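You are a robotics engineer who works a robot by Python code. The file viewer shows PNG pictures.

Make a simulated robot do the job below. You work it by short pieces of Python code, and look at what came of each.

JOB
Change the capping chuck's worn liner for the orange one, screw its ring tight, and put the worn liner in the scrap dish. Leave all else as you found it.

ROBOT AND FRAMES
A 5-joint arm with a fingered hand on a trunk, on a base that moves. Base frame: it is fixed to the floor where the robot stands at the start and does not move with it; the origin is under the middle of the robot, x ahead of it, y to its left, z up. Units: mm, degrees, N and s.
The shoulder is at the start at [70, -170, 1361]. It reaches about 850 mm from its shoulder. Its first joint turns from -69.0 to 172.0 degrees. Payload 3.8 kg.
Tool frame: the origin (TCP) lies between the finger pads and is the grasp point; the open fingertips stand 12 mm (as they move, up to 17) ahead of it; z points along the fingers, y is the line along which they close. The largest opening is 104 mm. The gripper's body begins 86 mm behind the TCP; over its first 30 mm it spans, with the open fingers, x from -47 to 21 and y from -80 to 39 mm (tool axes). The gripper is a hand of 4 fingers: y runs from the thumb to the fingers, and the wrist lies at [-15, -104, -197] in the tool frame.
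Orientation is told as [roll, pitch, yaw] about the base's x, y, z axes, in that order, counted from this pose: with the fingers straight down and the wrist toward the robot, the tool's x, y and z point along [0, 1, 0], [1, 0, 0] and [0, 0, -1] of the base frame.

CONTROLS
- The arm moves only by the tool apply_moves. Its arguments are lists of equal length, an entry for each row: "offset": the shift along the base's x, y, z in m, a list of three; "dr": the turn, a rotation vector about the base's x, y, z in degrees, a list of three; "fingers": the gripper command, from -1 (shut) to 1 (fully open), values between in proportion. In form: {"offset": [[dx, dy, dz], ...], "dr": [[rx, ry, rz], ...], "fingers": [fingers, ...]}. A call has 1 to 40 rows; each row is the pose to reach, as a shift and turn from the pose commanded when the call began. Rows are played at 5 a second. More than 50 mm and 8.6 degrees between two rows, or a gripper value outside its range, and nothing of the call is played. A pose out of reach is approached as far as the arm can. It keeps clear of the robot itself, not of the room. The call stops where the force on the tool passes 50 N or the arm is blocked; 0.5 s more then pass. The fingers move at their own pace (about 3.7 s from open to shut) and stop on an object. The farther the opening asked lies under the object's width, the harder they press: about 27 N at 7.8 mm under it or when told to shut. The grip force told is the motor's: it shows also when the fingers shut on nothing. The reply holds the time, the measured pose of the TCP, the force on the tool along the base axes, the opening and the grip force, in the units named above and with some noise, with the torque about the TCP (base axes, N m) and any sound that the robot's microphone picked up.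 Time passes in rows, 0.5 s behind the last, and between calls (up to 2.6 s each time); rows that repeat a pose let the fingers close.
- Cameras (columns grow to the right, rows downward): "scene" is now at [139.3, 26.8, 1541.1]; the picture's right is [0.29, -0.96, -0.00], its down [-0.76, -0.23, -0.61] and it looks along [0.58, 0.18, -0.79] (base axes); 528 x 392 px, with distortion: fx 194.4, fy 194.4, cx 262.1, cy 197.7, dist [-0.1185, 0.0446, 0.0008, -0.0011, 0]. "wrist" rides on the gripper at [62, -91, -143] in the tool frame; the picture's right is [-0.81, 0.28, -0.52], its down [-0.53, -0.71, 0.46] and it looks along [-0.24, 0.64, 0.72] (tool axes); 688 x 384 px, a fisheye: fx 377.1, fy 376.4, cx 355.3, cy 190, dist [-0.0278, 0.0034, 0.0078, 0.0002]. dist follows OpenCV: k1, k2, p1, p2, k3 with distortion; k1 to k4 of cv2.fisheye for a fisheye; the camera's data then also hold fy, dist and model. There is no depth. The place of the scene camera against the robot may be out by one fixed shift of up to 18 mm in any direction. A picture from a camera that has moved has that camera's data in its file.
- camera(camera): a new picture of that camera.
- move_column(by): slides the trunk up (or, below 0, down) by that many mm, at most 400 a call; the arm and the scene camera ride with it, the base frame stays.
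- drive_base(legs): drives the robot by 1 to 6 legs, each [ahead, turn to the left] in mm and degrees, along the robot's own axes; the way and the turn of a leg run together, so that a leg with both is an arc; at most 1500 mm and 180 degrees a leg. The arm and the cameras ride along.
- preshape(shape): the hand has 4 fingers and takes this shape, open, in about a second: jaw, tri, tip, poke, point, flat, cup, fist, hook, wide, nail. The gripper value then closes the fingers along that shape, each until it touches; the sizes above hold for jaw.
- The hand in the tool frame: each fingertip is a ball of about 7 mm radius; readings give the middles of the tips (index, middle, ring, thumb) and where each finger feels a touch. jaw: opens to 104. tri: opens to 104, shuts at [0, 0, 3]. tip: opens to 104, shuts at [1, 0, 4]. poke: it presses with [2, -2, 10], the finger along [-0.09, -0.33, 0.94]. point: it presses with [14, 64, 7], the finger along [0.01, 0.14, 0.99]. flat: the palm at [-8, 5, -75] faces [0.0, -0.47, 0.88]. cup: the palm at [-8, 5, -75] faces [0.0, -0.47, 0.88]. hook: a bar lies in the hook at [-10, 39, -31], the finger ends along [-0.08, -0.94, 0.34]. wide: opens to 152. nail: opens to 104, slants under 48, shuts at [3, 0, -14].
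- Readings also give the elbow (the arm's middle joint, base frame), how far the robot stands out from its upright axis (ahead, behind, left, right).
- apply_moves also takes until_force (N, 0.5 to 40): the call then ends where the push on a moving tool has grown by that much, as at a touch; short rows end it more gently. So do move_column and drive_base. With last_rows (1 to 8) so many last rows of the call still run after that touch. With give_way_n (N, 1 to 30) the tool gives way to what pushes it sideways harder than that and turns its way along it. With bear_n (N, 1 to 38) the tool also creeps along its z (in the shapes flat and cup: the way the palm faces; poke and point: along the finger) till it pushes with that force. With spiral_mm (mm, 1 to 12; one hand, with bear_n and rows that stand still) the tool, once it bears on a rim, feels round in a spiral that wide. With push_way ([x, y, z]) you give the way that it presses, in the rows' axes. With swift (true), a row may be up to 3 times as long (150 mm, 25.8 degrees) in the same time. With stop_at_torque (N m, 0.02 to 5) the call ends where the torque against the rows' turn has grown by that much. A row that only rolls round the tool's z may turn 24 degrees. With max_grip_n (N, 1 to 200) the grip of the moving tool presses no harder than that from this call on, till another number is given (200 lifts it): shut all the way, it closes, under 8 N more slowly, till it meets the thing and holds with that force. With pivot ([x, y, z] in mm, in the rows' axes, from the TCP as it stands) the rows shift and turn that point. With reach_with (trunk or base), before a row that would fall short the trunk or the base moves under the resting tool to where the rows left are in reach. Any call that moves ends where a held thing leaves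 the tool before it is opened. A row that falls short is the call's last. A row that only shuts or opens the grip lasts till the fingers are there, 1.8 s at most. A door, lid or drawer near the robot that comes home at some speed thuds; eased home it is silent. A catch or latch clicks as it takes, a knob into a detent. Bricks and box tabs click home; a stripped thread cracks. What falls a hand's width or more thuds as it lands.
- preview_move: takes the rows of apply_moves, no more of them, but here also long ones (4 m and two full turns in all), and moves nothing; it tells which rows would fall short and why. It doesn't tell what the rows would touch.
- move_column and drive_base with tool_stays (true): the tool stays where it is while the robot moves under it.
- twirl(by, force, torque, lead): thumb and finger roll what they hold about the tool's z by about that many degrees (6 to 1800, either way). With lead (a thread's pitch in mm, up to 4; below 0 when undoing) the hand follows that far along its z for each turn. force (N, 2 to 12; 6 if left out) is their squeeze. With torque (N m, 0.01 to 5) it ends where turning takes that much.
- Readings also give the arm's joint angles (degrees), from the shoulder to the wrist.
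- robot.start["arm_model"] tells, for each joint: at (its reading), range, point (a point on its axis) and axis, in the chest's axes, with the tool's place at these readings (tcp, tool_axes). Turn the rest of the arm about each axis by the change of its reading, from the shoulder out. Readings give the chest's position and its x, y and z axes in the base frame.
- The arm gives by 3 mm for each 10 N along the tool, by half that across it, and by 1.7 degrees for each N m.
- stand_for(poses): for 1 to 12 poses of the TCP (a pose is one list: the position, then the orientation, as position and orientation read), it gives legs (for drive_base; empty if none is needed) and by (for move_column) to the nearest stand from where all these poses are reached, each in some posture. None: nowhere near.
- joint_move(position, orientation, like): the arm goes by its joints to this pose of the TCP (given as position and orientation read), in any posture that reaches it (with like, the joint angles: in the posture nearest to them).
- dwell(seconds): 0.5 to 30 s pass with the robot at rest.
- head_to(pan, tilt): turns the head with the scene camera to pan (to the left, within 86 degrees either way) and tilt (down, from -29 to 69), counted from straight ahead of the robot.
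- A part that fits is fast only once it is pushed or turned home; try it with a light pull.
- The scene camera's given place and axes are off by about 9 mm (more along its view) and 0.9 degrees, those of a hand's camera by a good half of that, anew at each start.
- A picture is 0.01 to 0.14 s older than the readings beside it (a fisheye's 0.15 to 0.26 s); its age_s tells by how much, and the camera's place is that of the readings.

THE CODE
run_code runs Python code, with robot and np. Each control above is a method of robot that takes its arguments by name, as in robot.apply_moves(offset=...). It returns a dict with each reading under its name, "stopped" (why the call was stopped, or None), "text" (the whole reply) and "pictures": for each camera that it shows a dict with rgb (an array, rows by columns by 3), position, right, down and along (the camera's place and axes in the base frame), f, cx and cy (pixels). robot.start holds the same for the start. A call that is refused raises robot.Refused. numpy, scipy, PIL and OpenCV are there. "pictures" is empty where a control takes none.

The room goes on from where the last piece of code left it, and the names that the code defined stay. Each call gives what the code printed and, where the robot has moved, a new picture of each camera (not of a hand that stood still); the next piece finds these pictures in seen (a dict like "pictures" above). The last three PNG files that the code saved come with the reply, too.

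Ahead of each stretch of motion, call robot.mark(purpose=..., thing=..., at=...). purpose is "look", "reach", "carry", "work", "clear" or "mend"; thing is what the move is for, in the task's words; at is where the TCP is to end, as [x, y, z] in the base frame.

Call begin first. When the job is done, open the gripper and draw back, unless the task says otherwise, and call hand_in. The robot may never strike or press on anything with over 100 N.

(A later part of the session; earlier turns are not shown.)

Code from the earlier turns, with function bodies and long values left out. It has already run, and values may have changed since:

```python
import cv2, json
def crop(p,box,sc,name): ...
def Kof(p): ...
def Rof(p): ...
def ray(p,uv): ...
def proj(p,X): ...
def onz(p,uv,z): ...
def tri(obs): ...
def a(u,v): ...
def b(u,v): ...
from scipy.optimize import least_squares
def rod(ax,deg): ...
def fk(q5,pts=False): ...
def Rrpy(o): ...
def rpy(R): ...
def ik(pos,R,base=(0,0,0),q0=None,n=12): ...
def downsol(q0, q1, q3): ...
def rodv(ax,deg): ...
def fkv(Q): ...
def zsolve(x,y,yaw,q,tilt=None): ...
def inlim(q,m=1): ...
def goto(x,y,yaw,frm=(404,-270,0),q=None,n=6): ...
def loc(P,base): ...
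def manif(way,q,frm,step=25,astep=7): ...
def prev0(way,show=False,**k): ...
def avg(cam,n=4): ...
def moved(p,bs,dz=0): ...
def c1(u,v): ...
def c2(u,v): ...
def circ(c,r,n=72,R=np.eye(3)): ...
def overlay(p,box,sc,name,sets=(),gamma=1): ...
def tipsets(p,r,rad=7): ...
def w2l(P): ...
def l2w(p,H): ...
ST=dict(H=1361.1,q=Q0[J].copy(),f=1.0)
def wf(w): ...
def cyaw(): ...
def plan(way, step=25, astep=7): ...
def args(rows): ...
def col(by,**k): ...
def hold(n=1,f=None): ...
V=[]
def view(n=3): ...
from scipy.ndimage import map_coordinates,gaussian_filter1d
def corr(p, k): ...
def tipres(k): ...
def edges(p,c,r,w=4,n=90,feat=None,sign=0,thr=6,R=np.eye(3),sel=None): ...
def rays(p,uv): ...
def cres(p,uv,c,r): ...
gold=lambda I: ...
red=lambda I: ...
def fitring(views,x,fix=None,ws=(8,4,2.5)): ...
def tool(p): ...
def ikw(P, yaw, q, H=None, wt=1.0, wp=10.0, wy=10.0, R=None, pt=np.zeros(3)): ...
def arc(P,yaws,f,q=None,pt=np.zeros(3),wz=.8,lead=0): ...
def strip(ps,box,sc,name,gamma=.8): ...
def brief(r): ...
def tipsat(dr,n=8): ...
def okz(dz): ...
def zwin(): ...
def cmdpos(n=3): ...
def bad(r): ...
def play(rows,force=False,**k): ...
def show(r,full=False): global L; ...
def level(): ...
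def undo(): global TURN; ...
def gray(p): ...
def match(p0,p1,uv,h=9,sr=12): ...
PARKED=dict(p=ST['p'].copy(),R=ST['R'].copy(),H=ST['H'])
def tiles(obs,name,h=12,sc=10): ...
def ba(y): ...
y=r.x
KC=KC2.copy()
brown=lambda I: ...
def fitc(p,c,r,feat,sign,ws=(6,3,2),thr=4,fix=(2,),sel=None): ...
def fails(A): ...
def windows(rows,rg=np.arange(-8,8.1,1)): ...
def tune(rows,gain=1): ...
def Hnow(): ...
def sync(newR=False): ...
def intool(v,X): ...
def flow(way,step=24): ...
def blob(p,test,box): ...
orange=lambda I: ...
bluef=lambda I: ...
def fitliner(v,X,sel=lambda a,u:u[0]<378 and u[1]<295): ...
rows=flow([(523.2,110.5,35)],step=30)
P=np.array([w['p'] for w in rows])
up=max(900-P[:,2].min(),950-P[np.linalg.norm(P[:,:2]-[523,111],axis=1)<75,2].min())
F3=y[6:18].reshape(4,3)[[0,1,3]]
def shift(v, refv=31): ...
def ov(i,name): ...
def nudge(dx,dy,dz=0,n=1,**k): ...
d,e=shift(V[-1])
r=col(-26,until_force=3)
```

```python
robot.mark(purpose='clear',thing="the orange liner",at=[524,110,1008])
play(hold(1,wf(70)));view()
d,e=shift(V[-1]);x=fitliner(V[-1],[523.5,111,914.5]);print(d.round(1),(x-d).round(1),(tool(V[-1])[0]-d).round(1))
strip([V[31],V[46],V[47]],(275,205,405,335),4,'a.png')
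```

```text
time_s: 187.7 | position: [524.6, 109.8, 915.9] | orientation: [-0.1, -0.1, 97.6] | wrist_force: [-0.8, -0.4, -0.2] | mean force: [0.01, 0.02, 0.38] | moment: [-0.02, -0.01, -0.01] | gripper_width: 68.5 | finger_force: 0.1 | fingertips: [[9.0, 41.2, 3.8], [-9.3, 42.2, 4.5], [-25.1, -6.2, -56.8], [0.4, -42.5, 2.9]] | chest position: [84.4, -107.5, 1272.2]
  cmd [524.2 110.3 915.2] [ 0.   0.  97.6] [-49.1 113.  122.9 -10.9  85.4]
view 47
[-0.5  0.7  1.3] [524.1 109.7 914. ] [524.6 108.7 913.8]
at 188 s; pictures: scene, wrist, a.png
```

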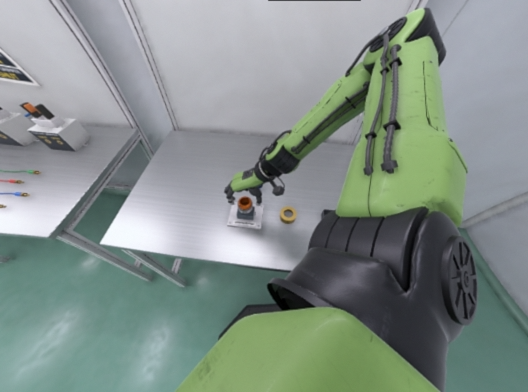

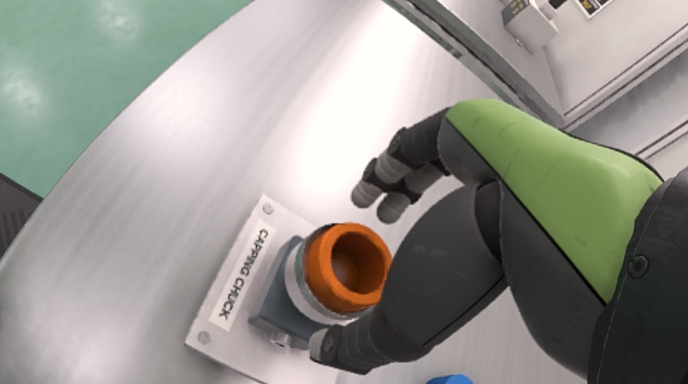

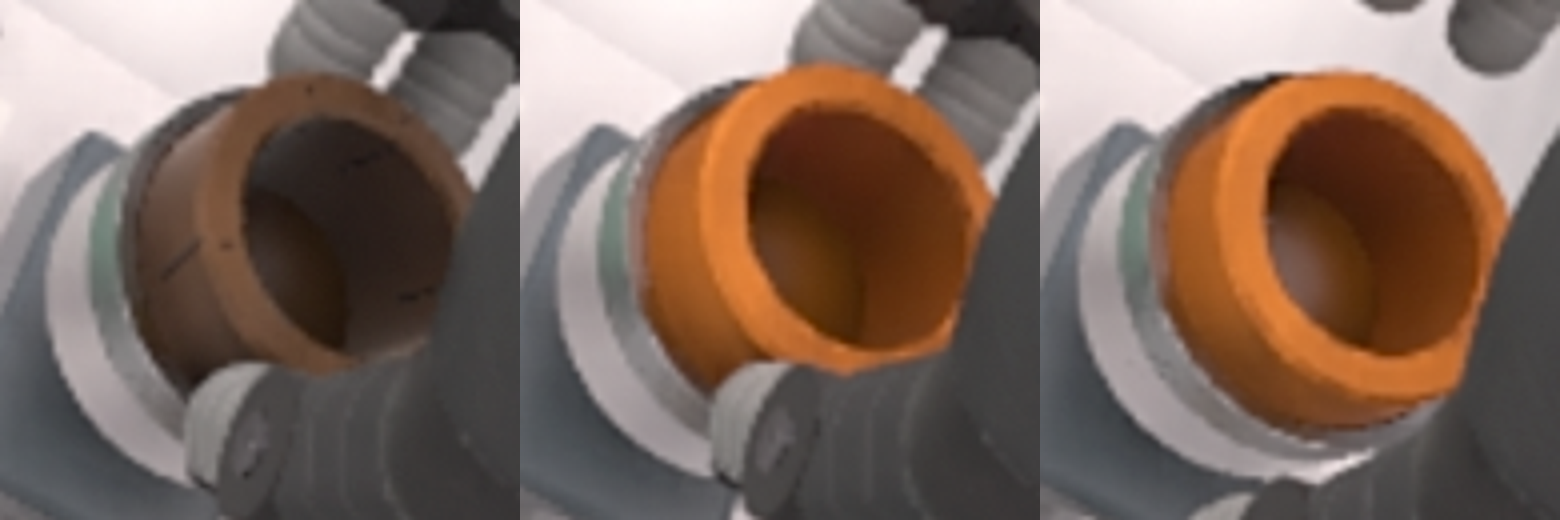

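```python
col(1367-ST['H']);sync()
robot.mark(purpose='reach',thing="the capping chuck's ring",at=[560,-35,839])
rows=flow([(560.3,-35.5,45)],step=26)
for w in rows[-4:]: w['f']=wf(76)
r=play(tune(rows));assert not bad(r);view()
col(PARKED['H']-ST['H']);sync()
play(hold(1,wf(68)));view()
def fitring2(v,X,sel=None):
    c=corr(v,KC);x=np.array(X,float)
    for w in(6,3,2):
        eo=edges(c,x,29.35,w,feat=gold,sign=-1,thr=10,sel=sel);ei=edges(c,x,17.21,w,feat=lambda I:I[...,1],sign=0,thr=6,sel=sel)
        o=least_squares(lambda y:np.r_[cres(c,eo,y,29.35),cres(c,ei,y,17.21)],x,loss='cauchy',f_scale=.4);x=o.x
    return x.round(2)
sl=lambda a,u:u[0]<380 and u[1]<300
for i in(24,28,len(V)-1):
    x=fitring2(V[i],tool(V[i])[0]+[0,0,7],sl);print(i,x,intool(V[i],x).round(1))
strip([V[28],V[-1]],(420,5,530,110),6,'a.png',1)
```

```text
time_s: 189.4 | position: [524.8, 110.8, 1008.4] | orientation: [-0.1, -0.2, 97.5] | wrist_force: [-0.3, 0.0, -0.2] | moment: [-0.02, 0.01, -0.01] | gripper_width: 68.5 | finger_force: 0.1 | fingertips: [[9.0, 41.2, 3.8], [-9.3, 42.2, 4.5], [-25.5, -7.5, -54.1], [0.4, -42.5, 2.9]] | chest position: [83.5, -107.4, 1368.5]
  cmd [ 524.2  110.3 1009.7] 1367.0 [-820.0, 120.0]
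  sync [ 0.1  0.1 -0. ] [ 524.3  110.5 1009.7] H 1367.0 -> 1368.1
  tune [-1.0, -1.0, 0.0, -1.0, -1.5, -1.5, -1.5, -1.5, -0.5, -1.5] min width 5.0
time_s: 191.8 | position: [561.9, -35.3, 895.4] | orientation: [-0.2, -0.3, 107.5] | wrist_force: [0.3, 0.3, -0.2] | moment: [0.02, -0.01, -0.02] | gripper_width: 74.5 | finger_force: 0.0 | fingertips: [[9.0, 45.2, 3.5], [-8.9, 44.4, 4.2], [-25.5, -7.5, -54.1], [-0.2, -46.1, 3.6]] | chest position: [83.0, -107.8, 1368.3]
  cmd [560.3 -35.5 895. ] [  0.    0.  107.6] [-61.8  90.3 102.8  12.4  51.8]
view 48
time_s: 193.1 | position: [561.1, -35.1, 837.6] | orientation: [-0.1, -0.3, 107.5] | wrist_force: [-0.9, -0.2, -0.3] | moment: [-0.02, -0.01, -0.01] | gripper_width: 74.5 | finger_force: 0.2 | fingertips: [[9.0, 45.2, 3.5], [-8.9, 44.4, 4.2], [-25.5, -7.5, -54.1], [-0.2, -46.1, 3.6]] | chest position: [84.2, -106.3, 1309.7]
  cmd [560.3 -35.5 837.2] 1310.4 [-762.0, 178.0]
  sync [0.4 0.7 0.8] [560.7 -34.8 838. ] H 1310.4 -> 1309.7
time_s: 194.0 | position: [561.1, -35.5, 837.3] | orientation: [-0.1, -0.3, 107.5] | wrist_force: [0.0, -1.0, 0.0] | mean force: [-0.24, -0.36, 0.12] | moment: [-0.02, 0.02, -0.01] | gripper_width: 69.9 | finger_force: 0.2 | fingertips: [[9.5, 41.1, 4.0], [-8.5, 41.3, 3.6], [-25.5, -7.5, -54.1], [-0.2, -41.5, 2.9]] | chest position: [84.5, -106.3, 1309.7]
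  cmd [560.7 -34.8 838. ] [  0.    0.  107.6] [-61.6  90.2 102.9  12.2  51.7]
view 49
24 [524.19 111.34 929.32] [-1.6  0.  -7.3]
28 [561.74 -36.02 845.52] [-1.1 -0.6 -6.6]
49 [561.77 -34.7  846.32] [-0.7 -1.1 -8.5]
at 194 s; pictures: scene, wrist, a.png
```

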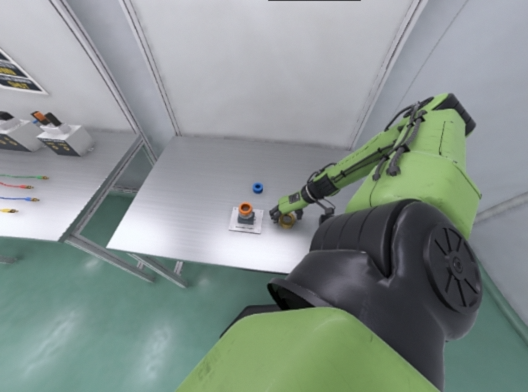

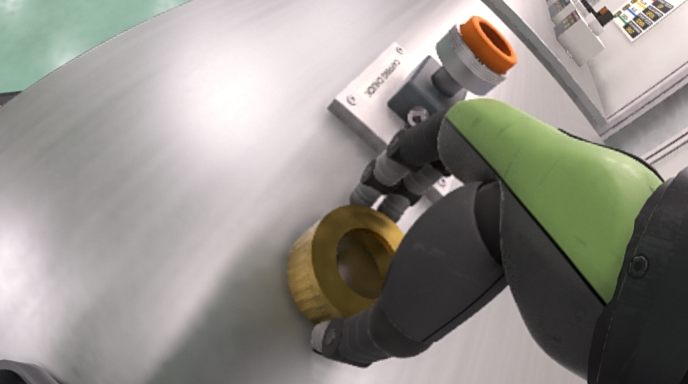

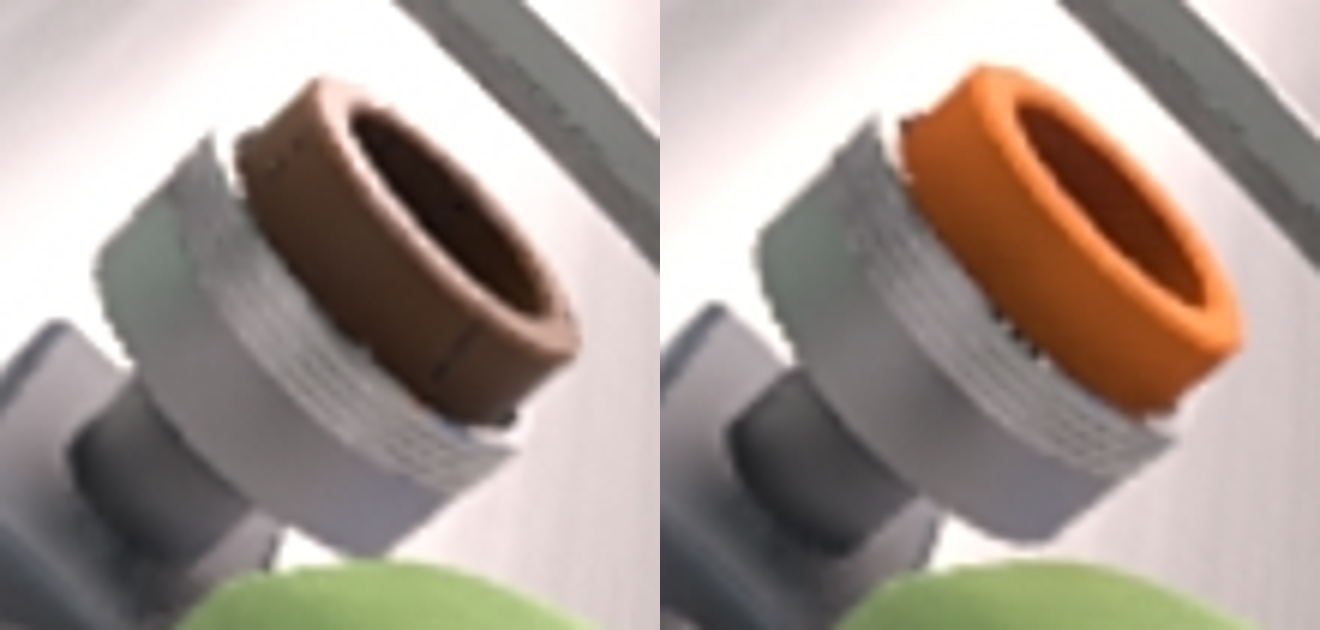

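```python
r=play(hold(2,wf(41)),max_grip_n=200);assert r['finger_force']>8
robot.mark(purpose='carry',thing="the capping chuck's ring",at=[523,111,917])
col(1364-ST['H']);sync()
r=play(tune(flow([(523.0,110.8,57)],step=26)));assert not bad(r);view()
col(937-ST['p'][2]);show(robot.dwell(seconds=.8));sync();view()
for i in(24,22,len(V)-1):
    d,e=shift(V[i],24);x=fitring2(V[i],tool(V[i])[0]+[0,0,7],sl);print(i,d.round(1),round(e,2),(tool(V[i])[0]-d).round(1),(x-d).round(1),intool(V[i],x).round(1))
strip([V[24],V[-1]],(260,190,410,350),5,'a.png')
```

```text
time_s: 195.5 | position: [561.2, -35.6, 837.1] | orientation: [-0.1, -0.3, 107.4] | wrist_force: [-1.0, -0.4, 0.7] | mean force: [-0.13, 0.42, -0.01] | moment: [0.05, 0.0, 0.03] | gripper_width: 45.3 | finger_force: 17.6 | fingertips: [[9.7, 31.3, 4.4], [-9.4, 30.9, 3.1], [-25.0, -5.9, -63.2], [-0.2, -34.3, 3.1]] | touch: [[8.1, 26.6, 4.5], [-7.9, 27.6, 4.1], -, [-1.7, -30.0, 2.9]] | chest position: [84.7, -106.3, 1309.7]
  cmd [560.7 -34.8 838. ] [  0.    0.  107.6] [-61.6  90.2 102.9  12.2  51.7]
time_s: 196.8 | position: [560.5, -35.9, 891.9] | orientation: [-0.1, -0.3, 107.5] | wrist_force: [-0.2, 0.7, -1.2] | moment: [0.02, 0.0, -0.01] | gripper_width: 46.6 | finger_force: 19.8 | fingertips: [[8.7, 30.0, 3.7], [-9.4, 30.9, 3.1], [-24.6, -4.6, -66.3], [-0.2, -34.3, 3.1]] | touch: [[8.5, 25.6, 4.1], [-7.7, 26.7, 4.5], -, [-1.3, -30.5, 2.5]] | chest position: [83.6, -107.8, 1363.3]
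  cmd [560.7 -34.8 892.3] 1364.0 [-816.0, 124.0]
  sync [ 0.  0. -0.] [560.7 -34.8 892.3] H 1364.0 -> 1363.5
  tune [-0.5, -0.5, 1.0, 0.0, 0.0, 0.0, 0.0, 0.5, 1.5, 1.0] min width 5.0
time_s: 199.3 | position: [524.6, 111.9, 1014.2] | orientation: [0.0, -0.6, 119.7] | wrist_force: [-0.2, 0.6, -2.1] | moment: [0.01, 0.0, 0.01] | gripper_width: 46.6 | finger_force: 19.1 | fingertips: [[8.7, 30.0, 3.7], [-9.4, 30.9, 3.1], [-24.6, -4.6, -66.3], [-0.2, -34.3, 3.1]] | touch: [[8.7, 26.1, 4.0], [-7.9, 26.7, 3.8], -, [-0.7, -31.4, 3.8]] | chest position: [84.0, -106.6, 1362.4]
  cmd [ 523.   110.8 1014.7] [  0.    0.  119.6] [-49.6 118.  115.3   9.6  72. ]
view 50
time_s: 200.6 | position: [524.5, 111.8, 937.2] | orientation: [-0.2, -0.3, 119.5] | wrist_force: [-0.5, -1.0, -0.8] | moment: [0.01, 0.02, 0.0] | gripper_width: 46.6 | finger_force: 18.8 | fingertips: [[9.0, 31.0, 3.6], [-9.4, 30.9, 3.1], [-24.6, -4.6, -66.3], [-0.2, -34.3, 3.1]] | touch: [[7.9, 25.3, 4.3], [-8.4, 26.5, 3.8], -, [0.6, -30.6, 3.5]] | chest position: [84.8, -106.2, 1285.9]
  cmd [523.  110.8 937. ] 1285.8 [-739.0, 201.0]
time_s: 201.4 | position: [524.1, 111.3, 937.6] | orientation: [-0.2, -0.3, 119.5] | wrist_force: [-0.3, -0.5, -1.4] | mean force: [-0.19, -0.01, -1.55] | moment: [0.03, -0.01, 0.04] | gripper_width: 46.6 | finger_force: 18.2 | fingertips: [[9.0, 31.0, 3.6], [-9.4, 30.9, 3.1], [-24.6, -4.6, -66.3], [-0.2, -34.3, 3.1]] | touch: [[8.2, 25.6, 4.5], [-7.6, 26.6, 4.3], -, [0.4, -30.6, 3.1]] | chest position: [84.2, -106.9, 1286.7]
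  sync [0.3 0.7 0.3] [523.3 111.5 937.3] H 1285.8 -> 1286.7
view 51
24 [0. 0. 0.] 0.0 [522.7 110.5 922. ] [524.2 111.3 929.3] [-1.6  0.  -7.3]
22 [ 0.4 -0.3 -1.5] 0.56 [522.6 110.5 921.5] [523.6 112.  925.3] [-1.6  0.9 -3.8]
51 [ 1.3  0.7 -0.1] 0.75 [523.2 111.1 937.6] [524.7 110.9 946.4] [-1.2 -0.9 -8.8]
at 201 s; pictures: scene, wrist, a.png
```

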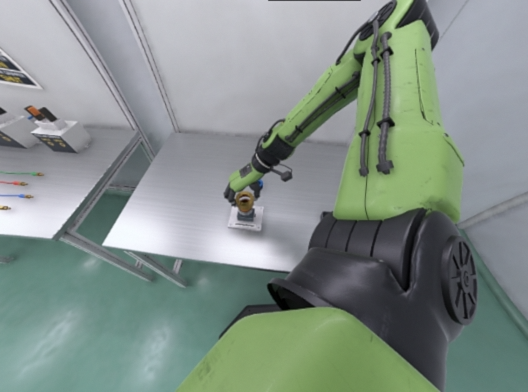

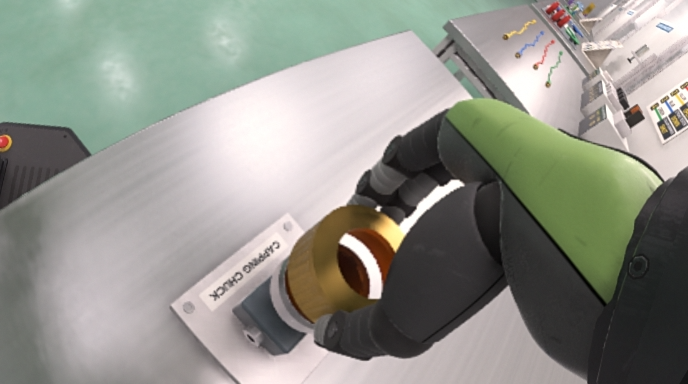

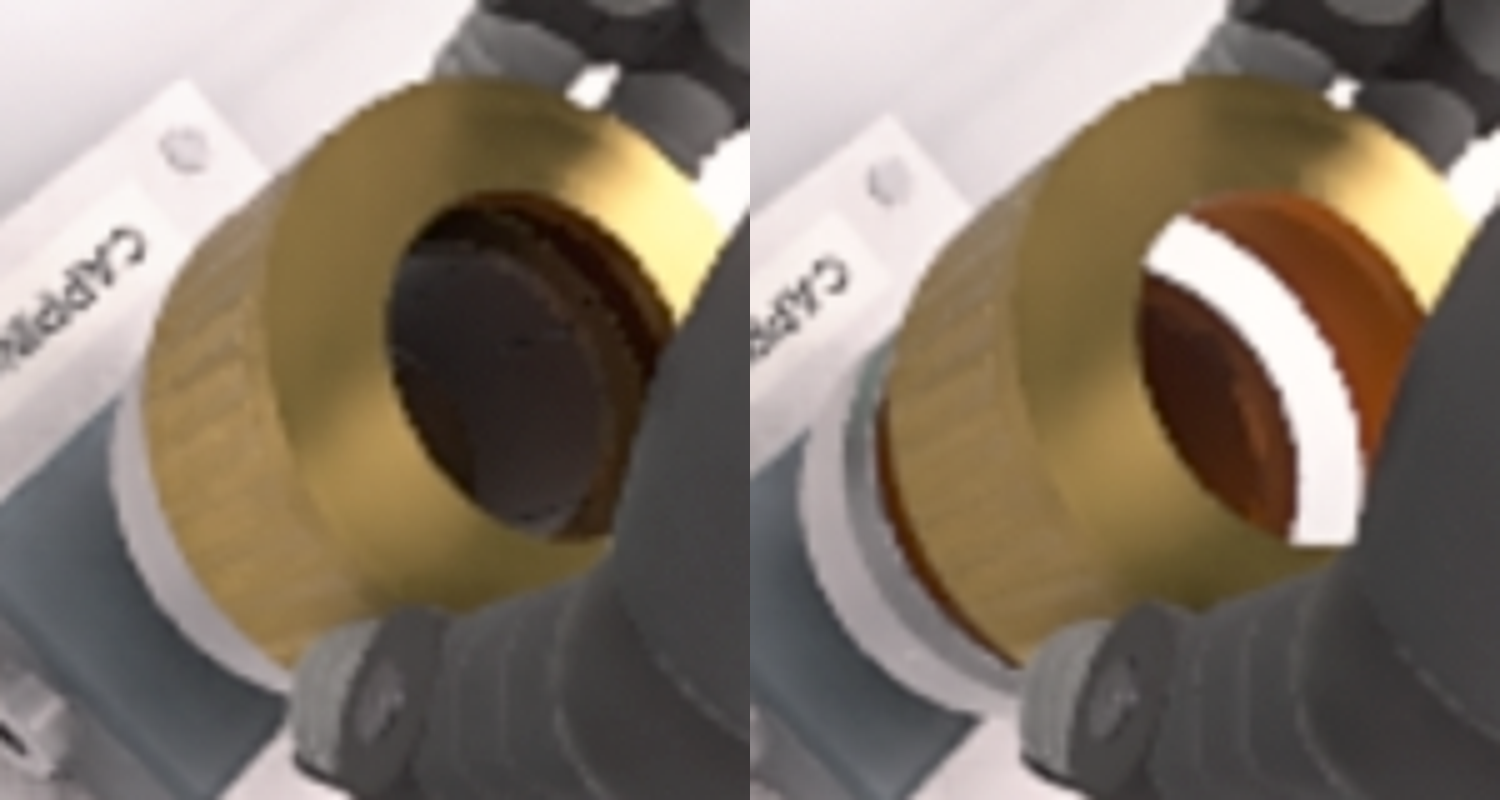

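```python
nudge(-.9,.4)
r=col(-27,until_force=4);sync();view()
def ringnow(i=-1):
    d,e=shift(V[i],24);x=fitring2(V[i],tool(V[i])[0]+[0,0,7],sl);o=corr(V[i],KC)['position']-d;dd=x-d-o;k=((np.array([523.8,111.8])-o[:2])@dd[:2])/(dd[:2]@dd[:2])
    print('  ring',(x-d).round(1),'on axis z',round((o+k*dd)[2],2),'tool',(tool(V[i])[0]-d).round(1),'in tool',intool(V[i],x).round(1),round(e,2));return (o+k*dd)[2]
for i in(8,12,17,22,23,-1): ringnow(i)
strip([V[23],V[-1]],(260,190,410,350),5,'a.png')
```

```text
time_s: 202.1 | position: [522.4, 111.7, 938.8] | orientation: [-0.3, -0.3, 119.5] | wrist_force: [0.7, 0.1, -2.1] | moment: [-0.02, 0.04, -0.03] | gripper_width: 46.6 | finger_force: 19.3 | fingertips: [[9.0, 31.0, 3.6], [-9.4, 30.9, 3.1], [-24.6, -4.6, -66.3], [-0.2, -34.3, 3.1]] | touch: [[8.4, 25.9, 4.2], [-8.2, 27.1, 3.6], -, [0.2, -31.3, 3.5]] | chest position: [82.7, -107.2, 1287.1]
  cmd [522.4 111.9 937.3] [  0.    0.  119.6] [-49.3 117.9 115.5   9.4  72. ]
time_s: 204.2 | position: [522.3, 111.0, 917.4] | orientation: [-0.2, -0.4, 119.5] | wrist_force: [-1.5, 3.0, -6.1] | moment: [0.03, 0.02, 0.05] | gripper_width: 45.9 | finger_force: 18.5 | fingertips: [[9.0, 31.0, 3.6], [-9.4, 30.9, 3.1], [-24.6, -4.6, -66.3], [0.4, -35.4, 2.5]] | touch: [[7.5, 26.8, 3.7], [-8.3, 26.4, 3.7], -, [0.1, -29.7, 2.6]] | chest position: [83.7, -106.7, 1267.9] | stopped: the force on the tool changed by as much as was asked; the commanded pose is now the measured one
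  cmd [522.4 111.9 917.7] 1267.1 [-719.0, 221.0]
  sync [ 0.3 -0.3  0.1] [522.7 111.7 917.8] H 1267.1 -> 1267.3
view 52
  ring [523.4 112.  920.5] on axis z 920.76 tool [522.5 111.6 915.7] in tool [-1.   0.  -4.8] 0.85
  ring [523.6 111.7 922.4] on axis z 922.35 tool [522.6 110.5 915.6] in tool [-1.5  0.6 -6.8] 0.65
  ring [523.5 111.9 924.3] on axis z 924.45 tool [522.7 111.1 915.4] in tool [-1.   0.4 -8.9] 0.25
  ring [523.6 112.  925.3] on axis z 925.52 tool [522.6 110.5 921.5] in tool [-1.6  0.9 -3.8] 0.56
  ring [523.3 111.6 926.1] on axis z 925.71 tool [522.2 111.  921.4] in tool [-1.3 -0.  -4.7] 0.46
  ring [524.  111.4 926. ] on axis z 925.52 tool [522.9 111.2 918.2] in tool [-1.1 -0.3 -7.8] 0.93
at 204 s; pictures: scene, wrist, a.png
```

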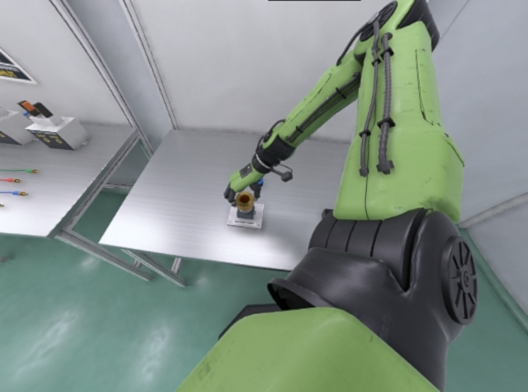

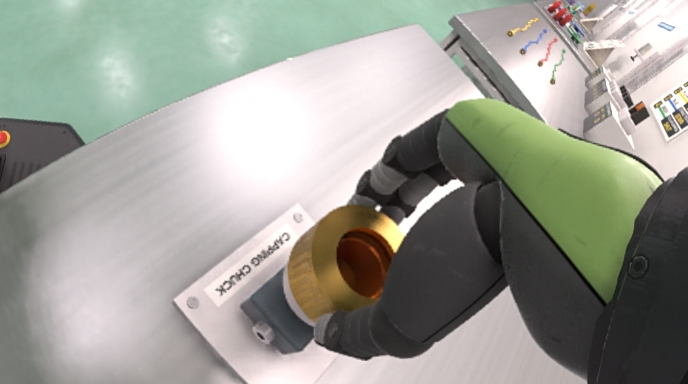

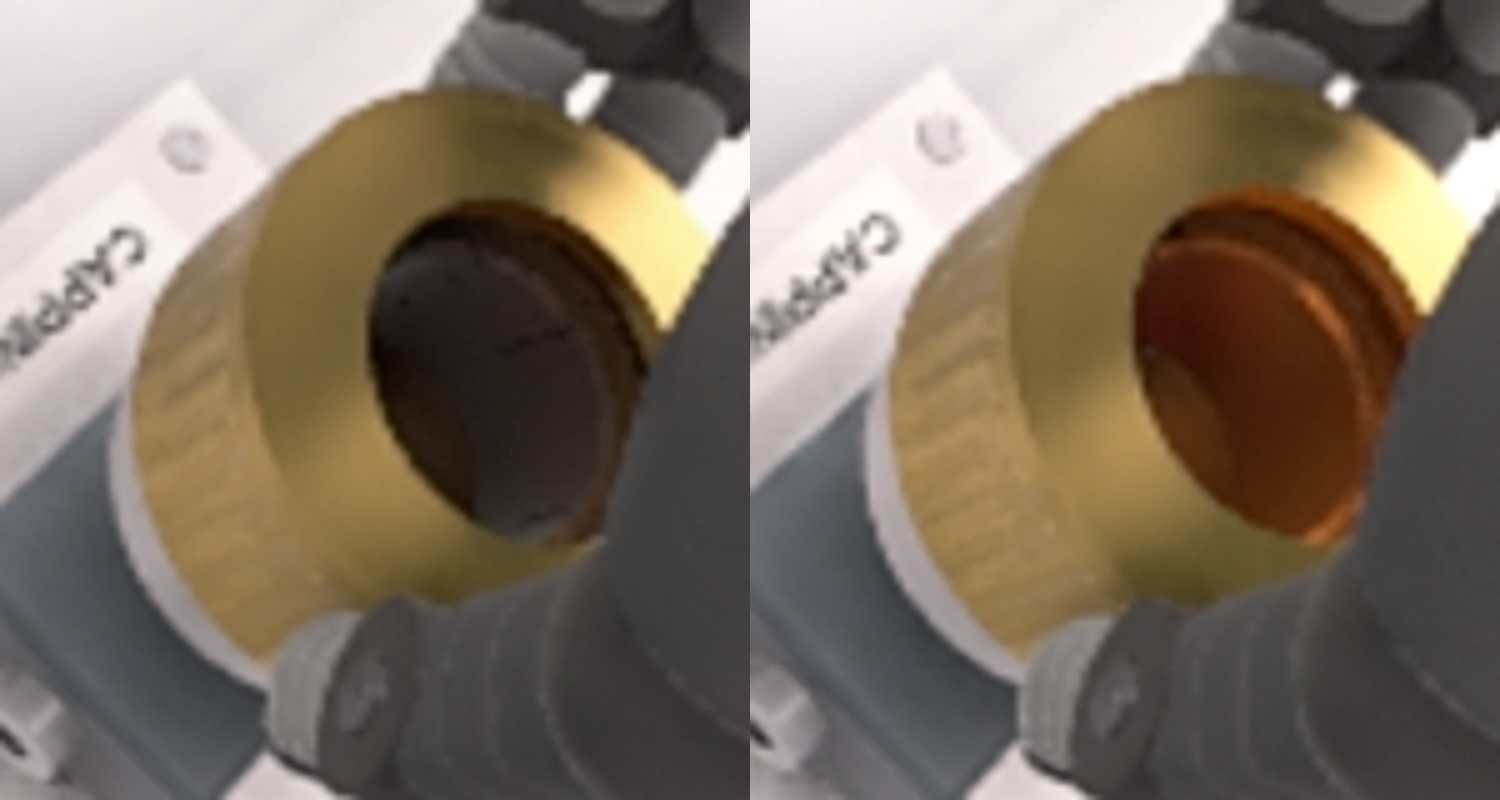

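```python
robot.mark(purpose='work',thing="the capping chuck's ring",at=[523,111,913])
AX=np.array([522.6,111.6,level()+1]);fg=ST['f']
rows=arc(AX,list(np.linspace(57,-9,10)[1:]),fg,lead=2);print([w['p'][2].round(1) for w in rows],windows(rows).tolist())
r=play(rows,stop_at_torque=.5);view();DONE=66
```

```text
[np.float64(915.1), np.float64(912.7), np.float64(911.9), np.float64(913.8), np.float64(915.5), np.float64(916.4), np.float64(916.5), np.float64(916.2), np.float64(915.7)] [[-4.0, 2.0], [-4.0, 3.0], [-3.0, 2.0], [-4.0, 2.0], [-4.0, 3.0], [-3.0, 3.0], [-3.0, 4.0], [-3.0, 5.0], [-3.0, 6.0]]
time_s: 206.4 | position: [523.3, 113.7, 916.6] | orientation: [0.2, -0.8, 53.3] | wrist_force: [1.4, 2.5, -1.7] | moment: [0.04, 0.01, 0.05] | gripper_width: 46.7 | finger_force: 19.2 | fingertips: [[9.0, 31.0, 3.6], [-9.4, 30.9, 3.1], [-24.6, -4.6, -66.3], [0.2, -35.6, 2.9]] | touch: [[8.5, 27.5, 3.0], [-8.8, 26.9, 3.7], -, [-0.5, -29.5, 3.6]] | chest position: [84.7, -106.8, 1267.5]
  cmd [522.6 111.6 915.7] [ 0.1 -0.3 53.6] [-57.7 130.8 135.9 -52.9 138.2]
view 53
at 206 s; pictures: scene, wrist
```

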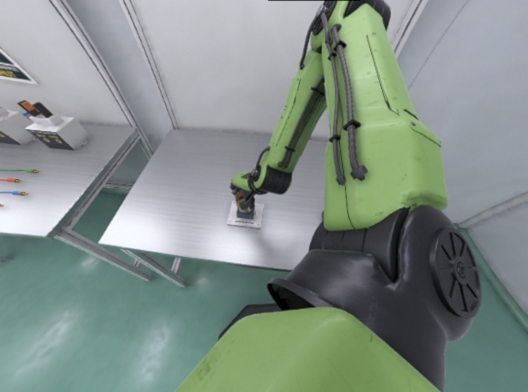

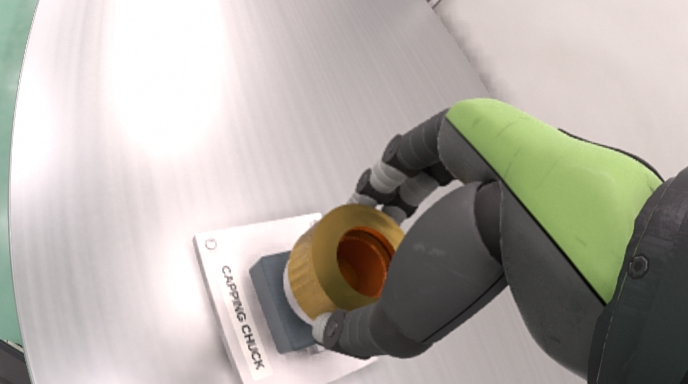

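```python
fo,fg=wf(68),wf(42)
def backrows(y1=55):
    AX[:]=[522.3,111.0,level()]
    return hold(1,fo)+arc(AX,list(np.linspace(cyaw(),y1,1+int(np.ceil((y1-cyaw())/8.15)))[1:]),fo)
def fwrows(q,f=fg,y0=55,y1=-10,n=8): return arc(AX,list(np.linspace(y0,y1,n+1)[1:]),f,q=q,lead=2)
def doup(measure=False):
    global DONE
    b=backrows()
    if measure:
        r=play(b);assert not bad(r);sync(True);view();ringnow()
        r=play(hold(1,fg)+fwrows(ST['q']),stop_at_torque=.4)
    else: r=play(b+[dict(b[-1],f=fg)]+fwrows(b[-1]['q']))
    if not bad(r): DONE+=65;sync()
    print('done',DONE);return r
sync()
for i in range(5):
    r=doup(i in(0,4))
    if bad(r) or abs(r['moment'][2])>.2 or 'sound' in r['text']: break
```

```text
sync [ 0.  -0.1 -0. ] [522.6 111.5 915.7] H 1267.3 -> 1267.1
time_s: 209.5 | position: [521.9, 112.1, 914.3] | orientation: [-0.7, 0.3, 117.6] | wrist_force: [0.0, 0.3, 0.4] | moment: [-0.05, -0.01, -0.01] | gripper_width: 70.1 | finger_force: 0.1 | fingertips: [[9.0, 40.6, 4.1], [-9.6, 40.8, 4.1], [-24.9, -6.7, -56.3], [-0.7, -42.1, 2.8]] | chest position: [84.2, -106.5, 1267.5]
  cmd [522.3 111.  915.6] [ -0.4   0.4 117.6] [-49.6 117.7 116.5   6.8  73.1]
  sync [-0.1  0.  -0. ] [522.2 111.  915.5] H 1267.1 -> 1267.1
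view 54
  ring [522.  113.2 925.9] on axis z 927.1 tool [519.9 111.  914.9] in tool [ -3.    0.9 -11. ] 2.8
time_s: 212.5 | position: [523.1, 111.7, 914.1] | orientation: [0.4, -0.5, 52.3] | wrist_force: [-0.3, 4.2, -0.9] | moment: [-0.08, 0.07, 0.0] | gripper_width: 46.6 | finger_force: 16.3 | fingertips: [[9.1, 30.1, 3.7], [-9.1, 31.3, 3.5], [-25.8, -3.7, -64.8], [1.1, -33.7, 2.8]] | touch: [[7.7, 26.4, 4.2], [-8.1, 28.1, 3.7], -, [1.0, -29.1, 3.6]] | chest position: [84.5, -106.7, 1267.6]
  cmd [522.3 111.  914.5] [ 0.2 -0.4 52.6] [-58.2 131.4 136.  -53.9 139.8]
  sync [ 0.1 -0.  -0.1] [522.4 111.  914.4] H 1267.1 -> 1267.2
done 131
time_s: 219.0 | position: [523.0, 111.1, 915.1] | orientation: [0.3, -0.5, 52.6] | wrist_force: [-1.9, 2.4, 0.4] | moment: [-0.06, 0.05, 0.06] | gripper_width: 46.6 | finger_force: 17.1 | fingertips: [[8.9, 31.9, 3.8], [-8.4, 32.8, 4.1], [-24.9, -4.8, -65.9], [1.2, -33.3, 2.7]] | touch: [[6.3, 28.0, 4.4], [-8.5, 28.9, 4.3], -, [-0.4, -28.0, 2.7]] | chest position: [83.5, -105.8, 1267.1]
  cmd [522.3 111.  914.5] [ 0.2 -0.4 52.6] [-58.2 131.4 136.  -53.9 139.8]
  sync [-0.   0.   0.1] [522.3 111.  914.6] H 1267.2 -> 1266.9
done 196
time_s: 225.0 | position: [522.0, 114.4, 914.5] | orientation: [0.3, -0.5, 52.4] | wrist_force: [0.1, 4.3, 1.4] | moment: [-0.13, 0.09, 0.02] | gripper_width: 47.8 | finger_force: 18.9 | fingertips: [[8.9, 31.1, 4.1], [-9.3, 32.4, 3.9], [-24.9, -4.8, -65.9], [1.8, -34.1, 2.6]] | touch: [[7.4, 27.0, 4.7], [-9.2, 27.4, 3.6], -, [-0.2, -29.6, 2.8]] | chest position: [83.7, -105.1, 1264.4]
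  cmd [522.3 111.  914.3] [ 0.2 -0.4 52.6] [-58.2 131.4 136.  -53.9 139.8]
  sync [-0. -0.  0.] [522.3 111.  914.3] H 1266.9 -> 1265.6
done 261
time_s: 230.9 | position: [523.9, 111.2, 913.0] | orientation: [0.3, -0.4, 52.7] | wrist_force: [1.4, 2.3, 0.8] | moment: [-0.01, 0.03, -0.06] | gripper_width: 47.0 | finger_force: 17.1 | fingertips: [[9.1, 31.7, 3.7], [-8.7, 33.1, 3.7], [-24.9, -4.8, -65.9], [-0.2, -33.0, 3.1]] | touch: [[8.9, 28.2, 4.1], [-6.6, 28.7, 4.1], -, [-0.1, -29.5, 3.0]] | chest position: [83.1, -105.7, 1265.4]
  cmd [522.3 111.  912.9] [ 0.2 -0.4 52.6] [-58.2 131.4 136.  -53.9 139.8]
  sync [-0. -0.  0.] [522.3 111.  913. ] H 1265.6 -> 1266.1
done 326
time_s: 233.9 | position: [522.6, 110.5, 914.4] | orientation: [-0.5, 0.0, 117.7] | wrist_force: [0.0, -0.1, 0.3] | moment: [-0.01, -0.02, -0.03] | gripper_width: 69.9 | finger_force: 0.2 | fingertips: [[8.8, 42.3, 3.9], [-9.0, 40.7, 4.0], [-24.1, -6.5, -55.9], [0.6, -41.3, 3.6]] | chest position: [82.8, -106.1, 1265.3]
  cmd [522.3 111.  914.5] [ -0.4   0.4 117.6] [-49.6 117.7 116.5   6.8  73.1]
  sync [-0.  0. -0.] [522.3 111.  914.5] H 1266.1 -> 1266.0
view 55
  ring [520.9 113.4 924.2] on axis z 925.58 tool [519.5 111.9 915.6] in tool [-2.   0.7 -8.7] 4.96
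time_s: 236.8 | position: [523.5, 113.0, 914.4] | orientation: [0.5, -0.4, 52.5] | wrist_force: [2.2, 2.8, 1.4] | moment: [-0.07, 0.05, 0.04] | gripper_width: 46.7 | finger_force: 17.2 | fingertips: [[9.4, 32.3, 4.8], [-9.4, 33.2, 4.4], [-24.2, -3.5, -65.8], [-0.1, -34.4, 3.3]] | touch: [[7.3, 27.3, 4.2], [-8.0, 29.2, 3.8], -, [0.4, -28.2, 3.1]] | chest position: [83.0, -105.9, 1265.4]
  cmd [522.3 111.  913.4] [ 0.2 -0.4 52.6] [-58.2 131.4 136.  -53.9 139.8]
  sync [-0. -0.  0.] [522.3 111.  913.5] H 1266.0 -> 1266.1
done 391
at 237 s; pictures: scene, wrist
```

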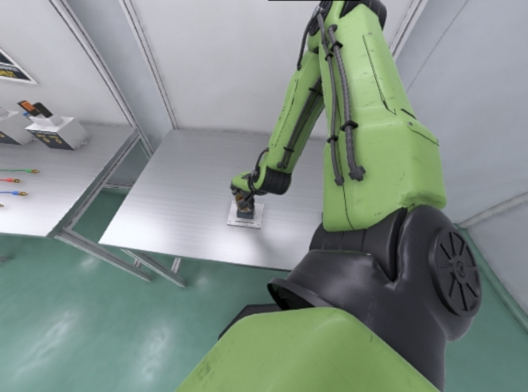

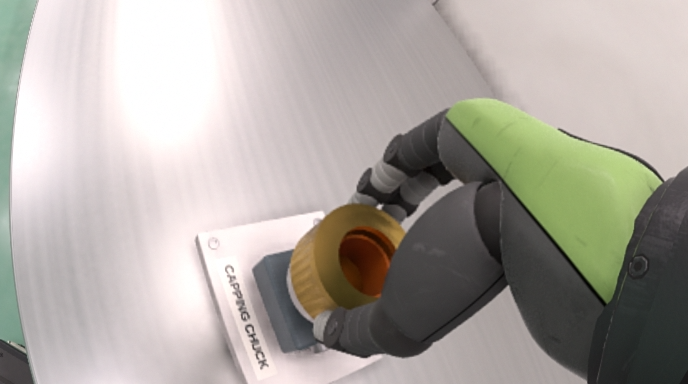

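```python
def backrows(y1=55):
    AX[:]=[522.3,111.5,level()]
    return hold(1,fo)+arc(AX,list(np.linspace(cyaw(),y1,1+int(np.ceil((y1-cyaw())/8.15)))[1:]),fo)
for i in range(8):
    r=doup()
    if bad(r) or abs(r['moment'][2])>.2 or 'sound' in r['text']: break
view();strip([V[53],V[-1],V[5]],(275,190,410,335),4,'a.png',.7)
```

```text
time_s: 242.7 | position: [523.0, 111.7, 913.1] | orientation: [0.4, -0.5, 52.4] | wrist_force: [3.5, 1.5, 5.7] | moment: [-0.07, 0.06, 0.01] | gripper_width: 47.7 | finger_force: 18.3 | fingertips: [[9.4, 33.1, 3.7], [-9.4, 33.2, 4.4], [-24.6, -5.2, -65.9], [-0.7, -32.7, 2.3]] | touch: [[6.9, 29.1, 4.1], [-7.5, 29.2, 3.8], -, [0.2, -29.1, 3.6]] | chest position: [82.7, -106.2, 1265.2]
  cmd [522.3 111.5 913.4] [ 0.2 -0.4 52.6] [-58.3 131.6 136.  -53.9 140. ]
  sync [-0.  0.  0.] [522.2 111.5 913.5] H 1266.1 -> 1266.0
done 456
time_s: 249.0 | position: [522.8, 111.5, 913.0] | orientation: [0.5, -0.6, 52.1] | wrist_force: [2.6, -1.5, 7.5] | moment: [-0.08, 0.03, 0.02] | gripper_width: 48.2 | finger_force: 21.1 | fingertips: [[9.4, 33.1, 3.7], [-9.4, 33.2, 4.4], [-25.0, -4.7, -66.2], [-1.2, -33.6, 3.2]] | touch: [[8.1, 29.6, 3.5], [-8.5, 29.4, 4.5], -, [0.7, -29.4, 3.0]] | chest position: [84.2, -107.0, 1265.9]
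  cmd [522.3 111.5 913.3] [ 0.2 -0.4 52.6] [-58.3 131.6 136.  -53.9 140. ]
  sync [-0.   0.1 -0.1] [522.3 111.6 913.2] H 1266.0 -> 1265.8
done 521
time_s: 255.1 | position: [522.8, 112.0, 913.7] | orientation: [0.6, -0.2, 52.4] | wrist_force: [0.1, 1.9, 3.4] | moment: [-0.13, 0.07, 0.03] | gripper_width: 47.7 | finger_force: 20.5 | fingertips: [[8.7, 31.8, 4.1], [-6.9, 32.9, 3.4], [-25.0, -4.7, -66.2], [0.4, -33.1, 2.9]] | touch: [[8.3, 28.6, 3.9], [-7.6, 28.8, 4.4], -, [-0.7, -28.9, 3.3]] | chest position: [83.9, -106.4, 1266.3]
  cmd [522.3 111.5 913.2] [ 0.2 -0.4 52.6] [-58.3 131.6 136.  -53.9 140. ]
  sync [-0. -0.  0.] [522.2 111.5 913.2] H 1265.8 -> 1266.5
done 586
time_s: 261.0 | position: [522.7, 113.1, 914.5] | orientation: [0.3, -0.6, 52.2] | wrist_force: [1.3, 5.5, 4.1] | moment: [-0.06, 0.07, 0.05] | gripper_width: 47.3 | finger_force: 16.9 | fingertips: [[9.4, 31.3, 4.1], [-8.7, 32.5, 4.6], [-24.4, -5.4, -65.0], [-0.7, -34.7, 3.4]] | touch: [[7.8, 26.7, 3.8], [-7.9, 27.8, 4.0], -, [-1.2, -28.9, 3.0]] | chest position: [82.8, -105.8, 1265.8]
  cmd [522.3 111.5 913.9] [ 0.2 -0.4 52.6] [-58.3 131.6 136.  -53.9 140. ]
  sync [-0.  -0.   0.1] [522.2 111.5 914. ] H 1266.5 -> 1266.2
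done 651
time_s: 267.3 | position: [523.7, 111.9, 913.0] | orientation: [0.4, -0.3, 52.3] | wrist_force: [2.0, 2.9, 8.1] | moment: [-0.14, 0.05, -0.02] | gripper_width: 47.1 | finger_force: 18.5 | fingertips: [[9.4, 31.3, 4.1], [-8.9, 32.3, 3.7], [-26.1, -3.8, -65.5], [-0.7, -34.6, 3.5]] | touch: [[6.8, 27.2, 3.4], [-8.2, 28.8, 3.6], -, [-1.0, -29.2, 1.9]] | chest position: [84.2, -107.5, 1266.7]
  cmd [522.3 111.5 913.6] [ 0.2 -0.4 52.6] [-58.3 131.6 136.  -53.9 140. ]
  sync [-0.  -0.  -0.1] [522.3 111.5 913.5] H 1266.2 -> 1266.2
done 716
time_s: 273.6 | position: [522.9, 112.1, 913.9] | orientation: [0.4, -0.3, 52.3] | wrist_force: [0.8, 2.8, 6.2] | moment: [-0.05, 0.06, 0.05] | gripper_width: 47.8 | finger_force: 19.8 | fingertips: [[8.6, 31.9, 3.7], [-9.4, 34.2, 4.0], [-24.2, -3.8, -66.9], [1.2, -33.5, 2.4]] | touch: [[7.2, 27.6, 3.7], [-9.5, 29.3, 3.5], -, [0.8, -27.8, 3.1]] | chest position: [84.5, -107.3, 1267.2]
  cmd [522.3 111.5 913.6] [ 0.2 -0.4 52.6] [-58.3 131.6 136.  -53.9 140. ]
  sync [-0.1 -0.   0. ] [522.2 111.5 913.6] H 1266.2 -> 1267.0
done 781
time_s: 279.7 | position: [521.9, 112.7, 913.8] | orientation: [0.5, -0.4, 52.2] | wrist_force: [0.9, 2.2, 5.0] | moment: [-0.09, 0.0, 0.04] | gripper_width: 47.6 | finger_force: 19.1 | fingertips: [[9.6, 32.1, 4.1], [-9.2, 34.0, 4.9], [-25.1, -5.0, -65.7], [0.2, -31.9, 3.0]] | touch: [[7.3, 27.6, 4.9], [-7.2, 30.4, 5.4], -, [0.5, -27.6, 3.7]] | chest position: [83.5, -107.2, 1266.7]
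  cmd [522.3 111.5 914.3] [ 0.2 -0.4 52.6] [-58.3 131.6 136.  -53.9 140. ]
  sync [ 0.1 -0.  -0.1] [522.4 111.5 914.2] H 1267.0 -> 1266.7
done 846
time_s: 285.9 | position: [522.8, 111.1, 914.8] | orientation: [0.3, -0.4, 52.3] | wrist_force: [-0.5, 0.4, 1.6] | moment: [-0.12, 0.08, 0.03] | gripper_width: 47.8 | finger_force: 19.1 | fingertips: [[7.7, 31.2, 3.9], [-9.7, 33.0, 3.7], [-25.0, -3.9, -66.1], [0.2, -31.9, 3.0]] | touch: [[6.7, 28.3, 3.0], [-8.1, 28.8, 3.7], -, [0.4, -28.8, 3.0]] | chest position: [84.5, -106.0, 1267.1]
  cmd [522.3 111.5 914.1] [ 0.2 -0.4 52.6] [-58.3 131.6 136.  -53.9 140. ]
  sync [-0.1 -0.1  0.1] [522.2 111.4 914.2] H 1266.7 -> 1267.4
done 911
view 56
at 286 s; pictures: scene, wrist, a.png
```

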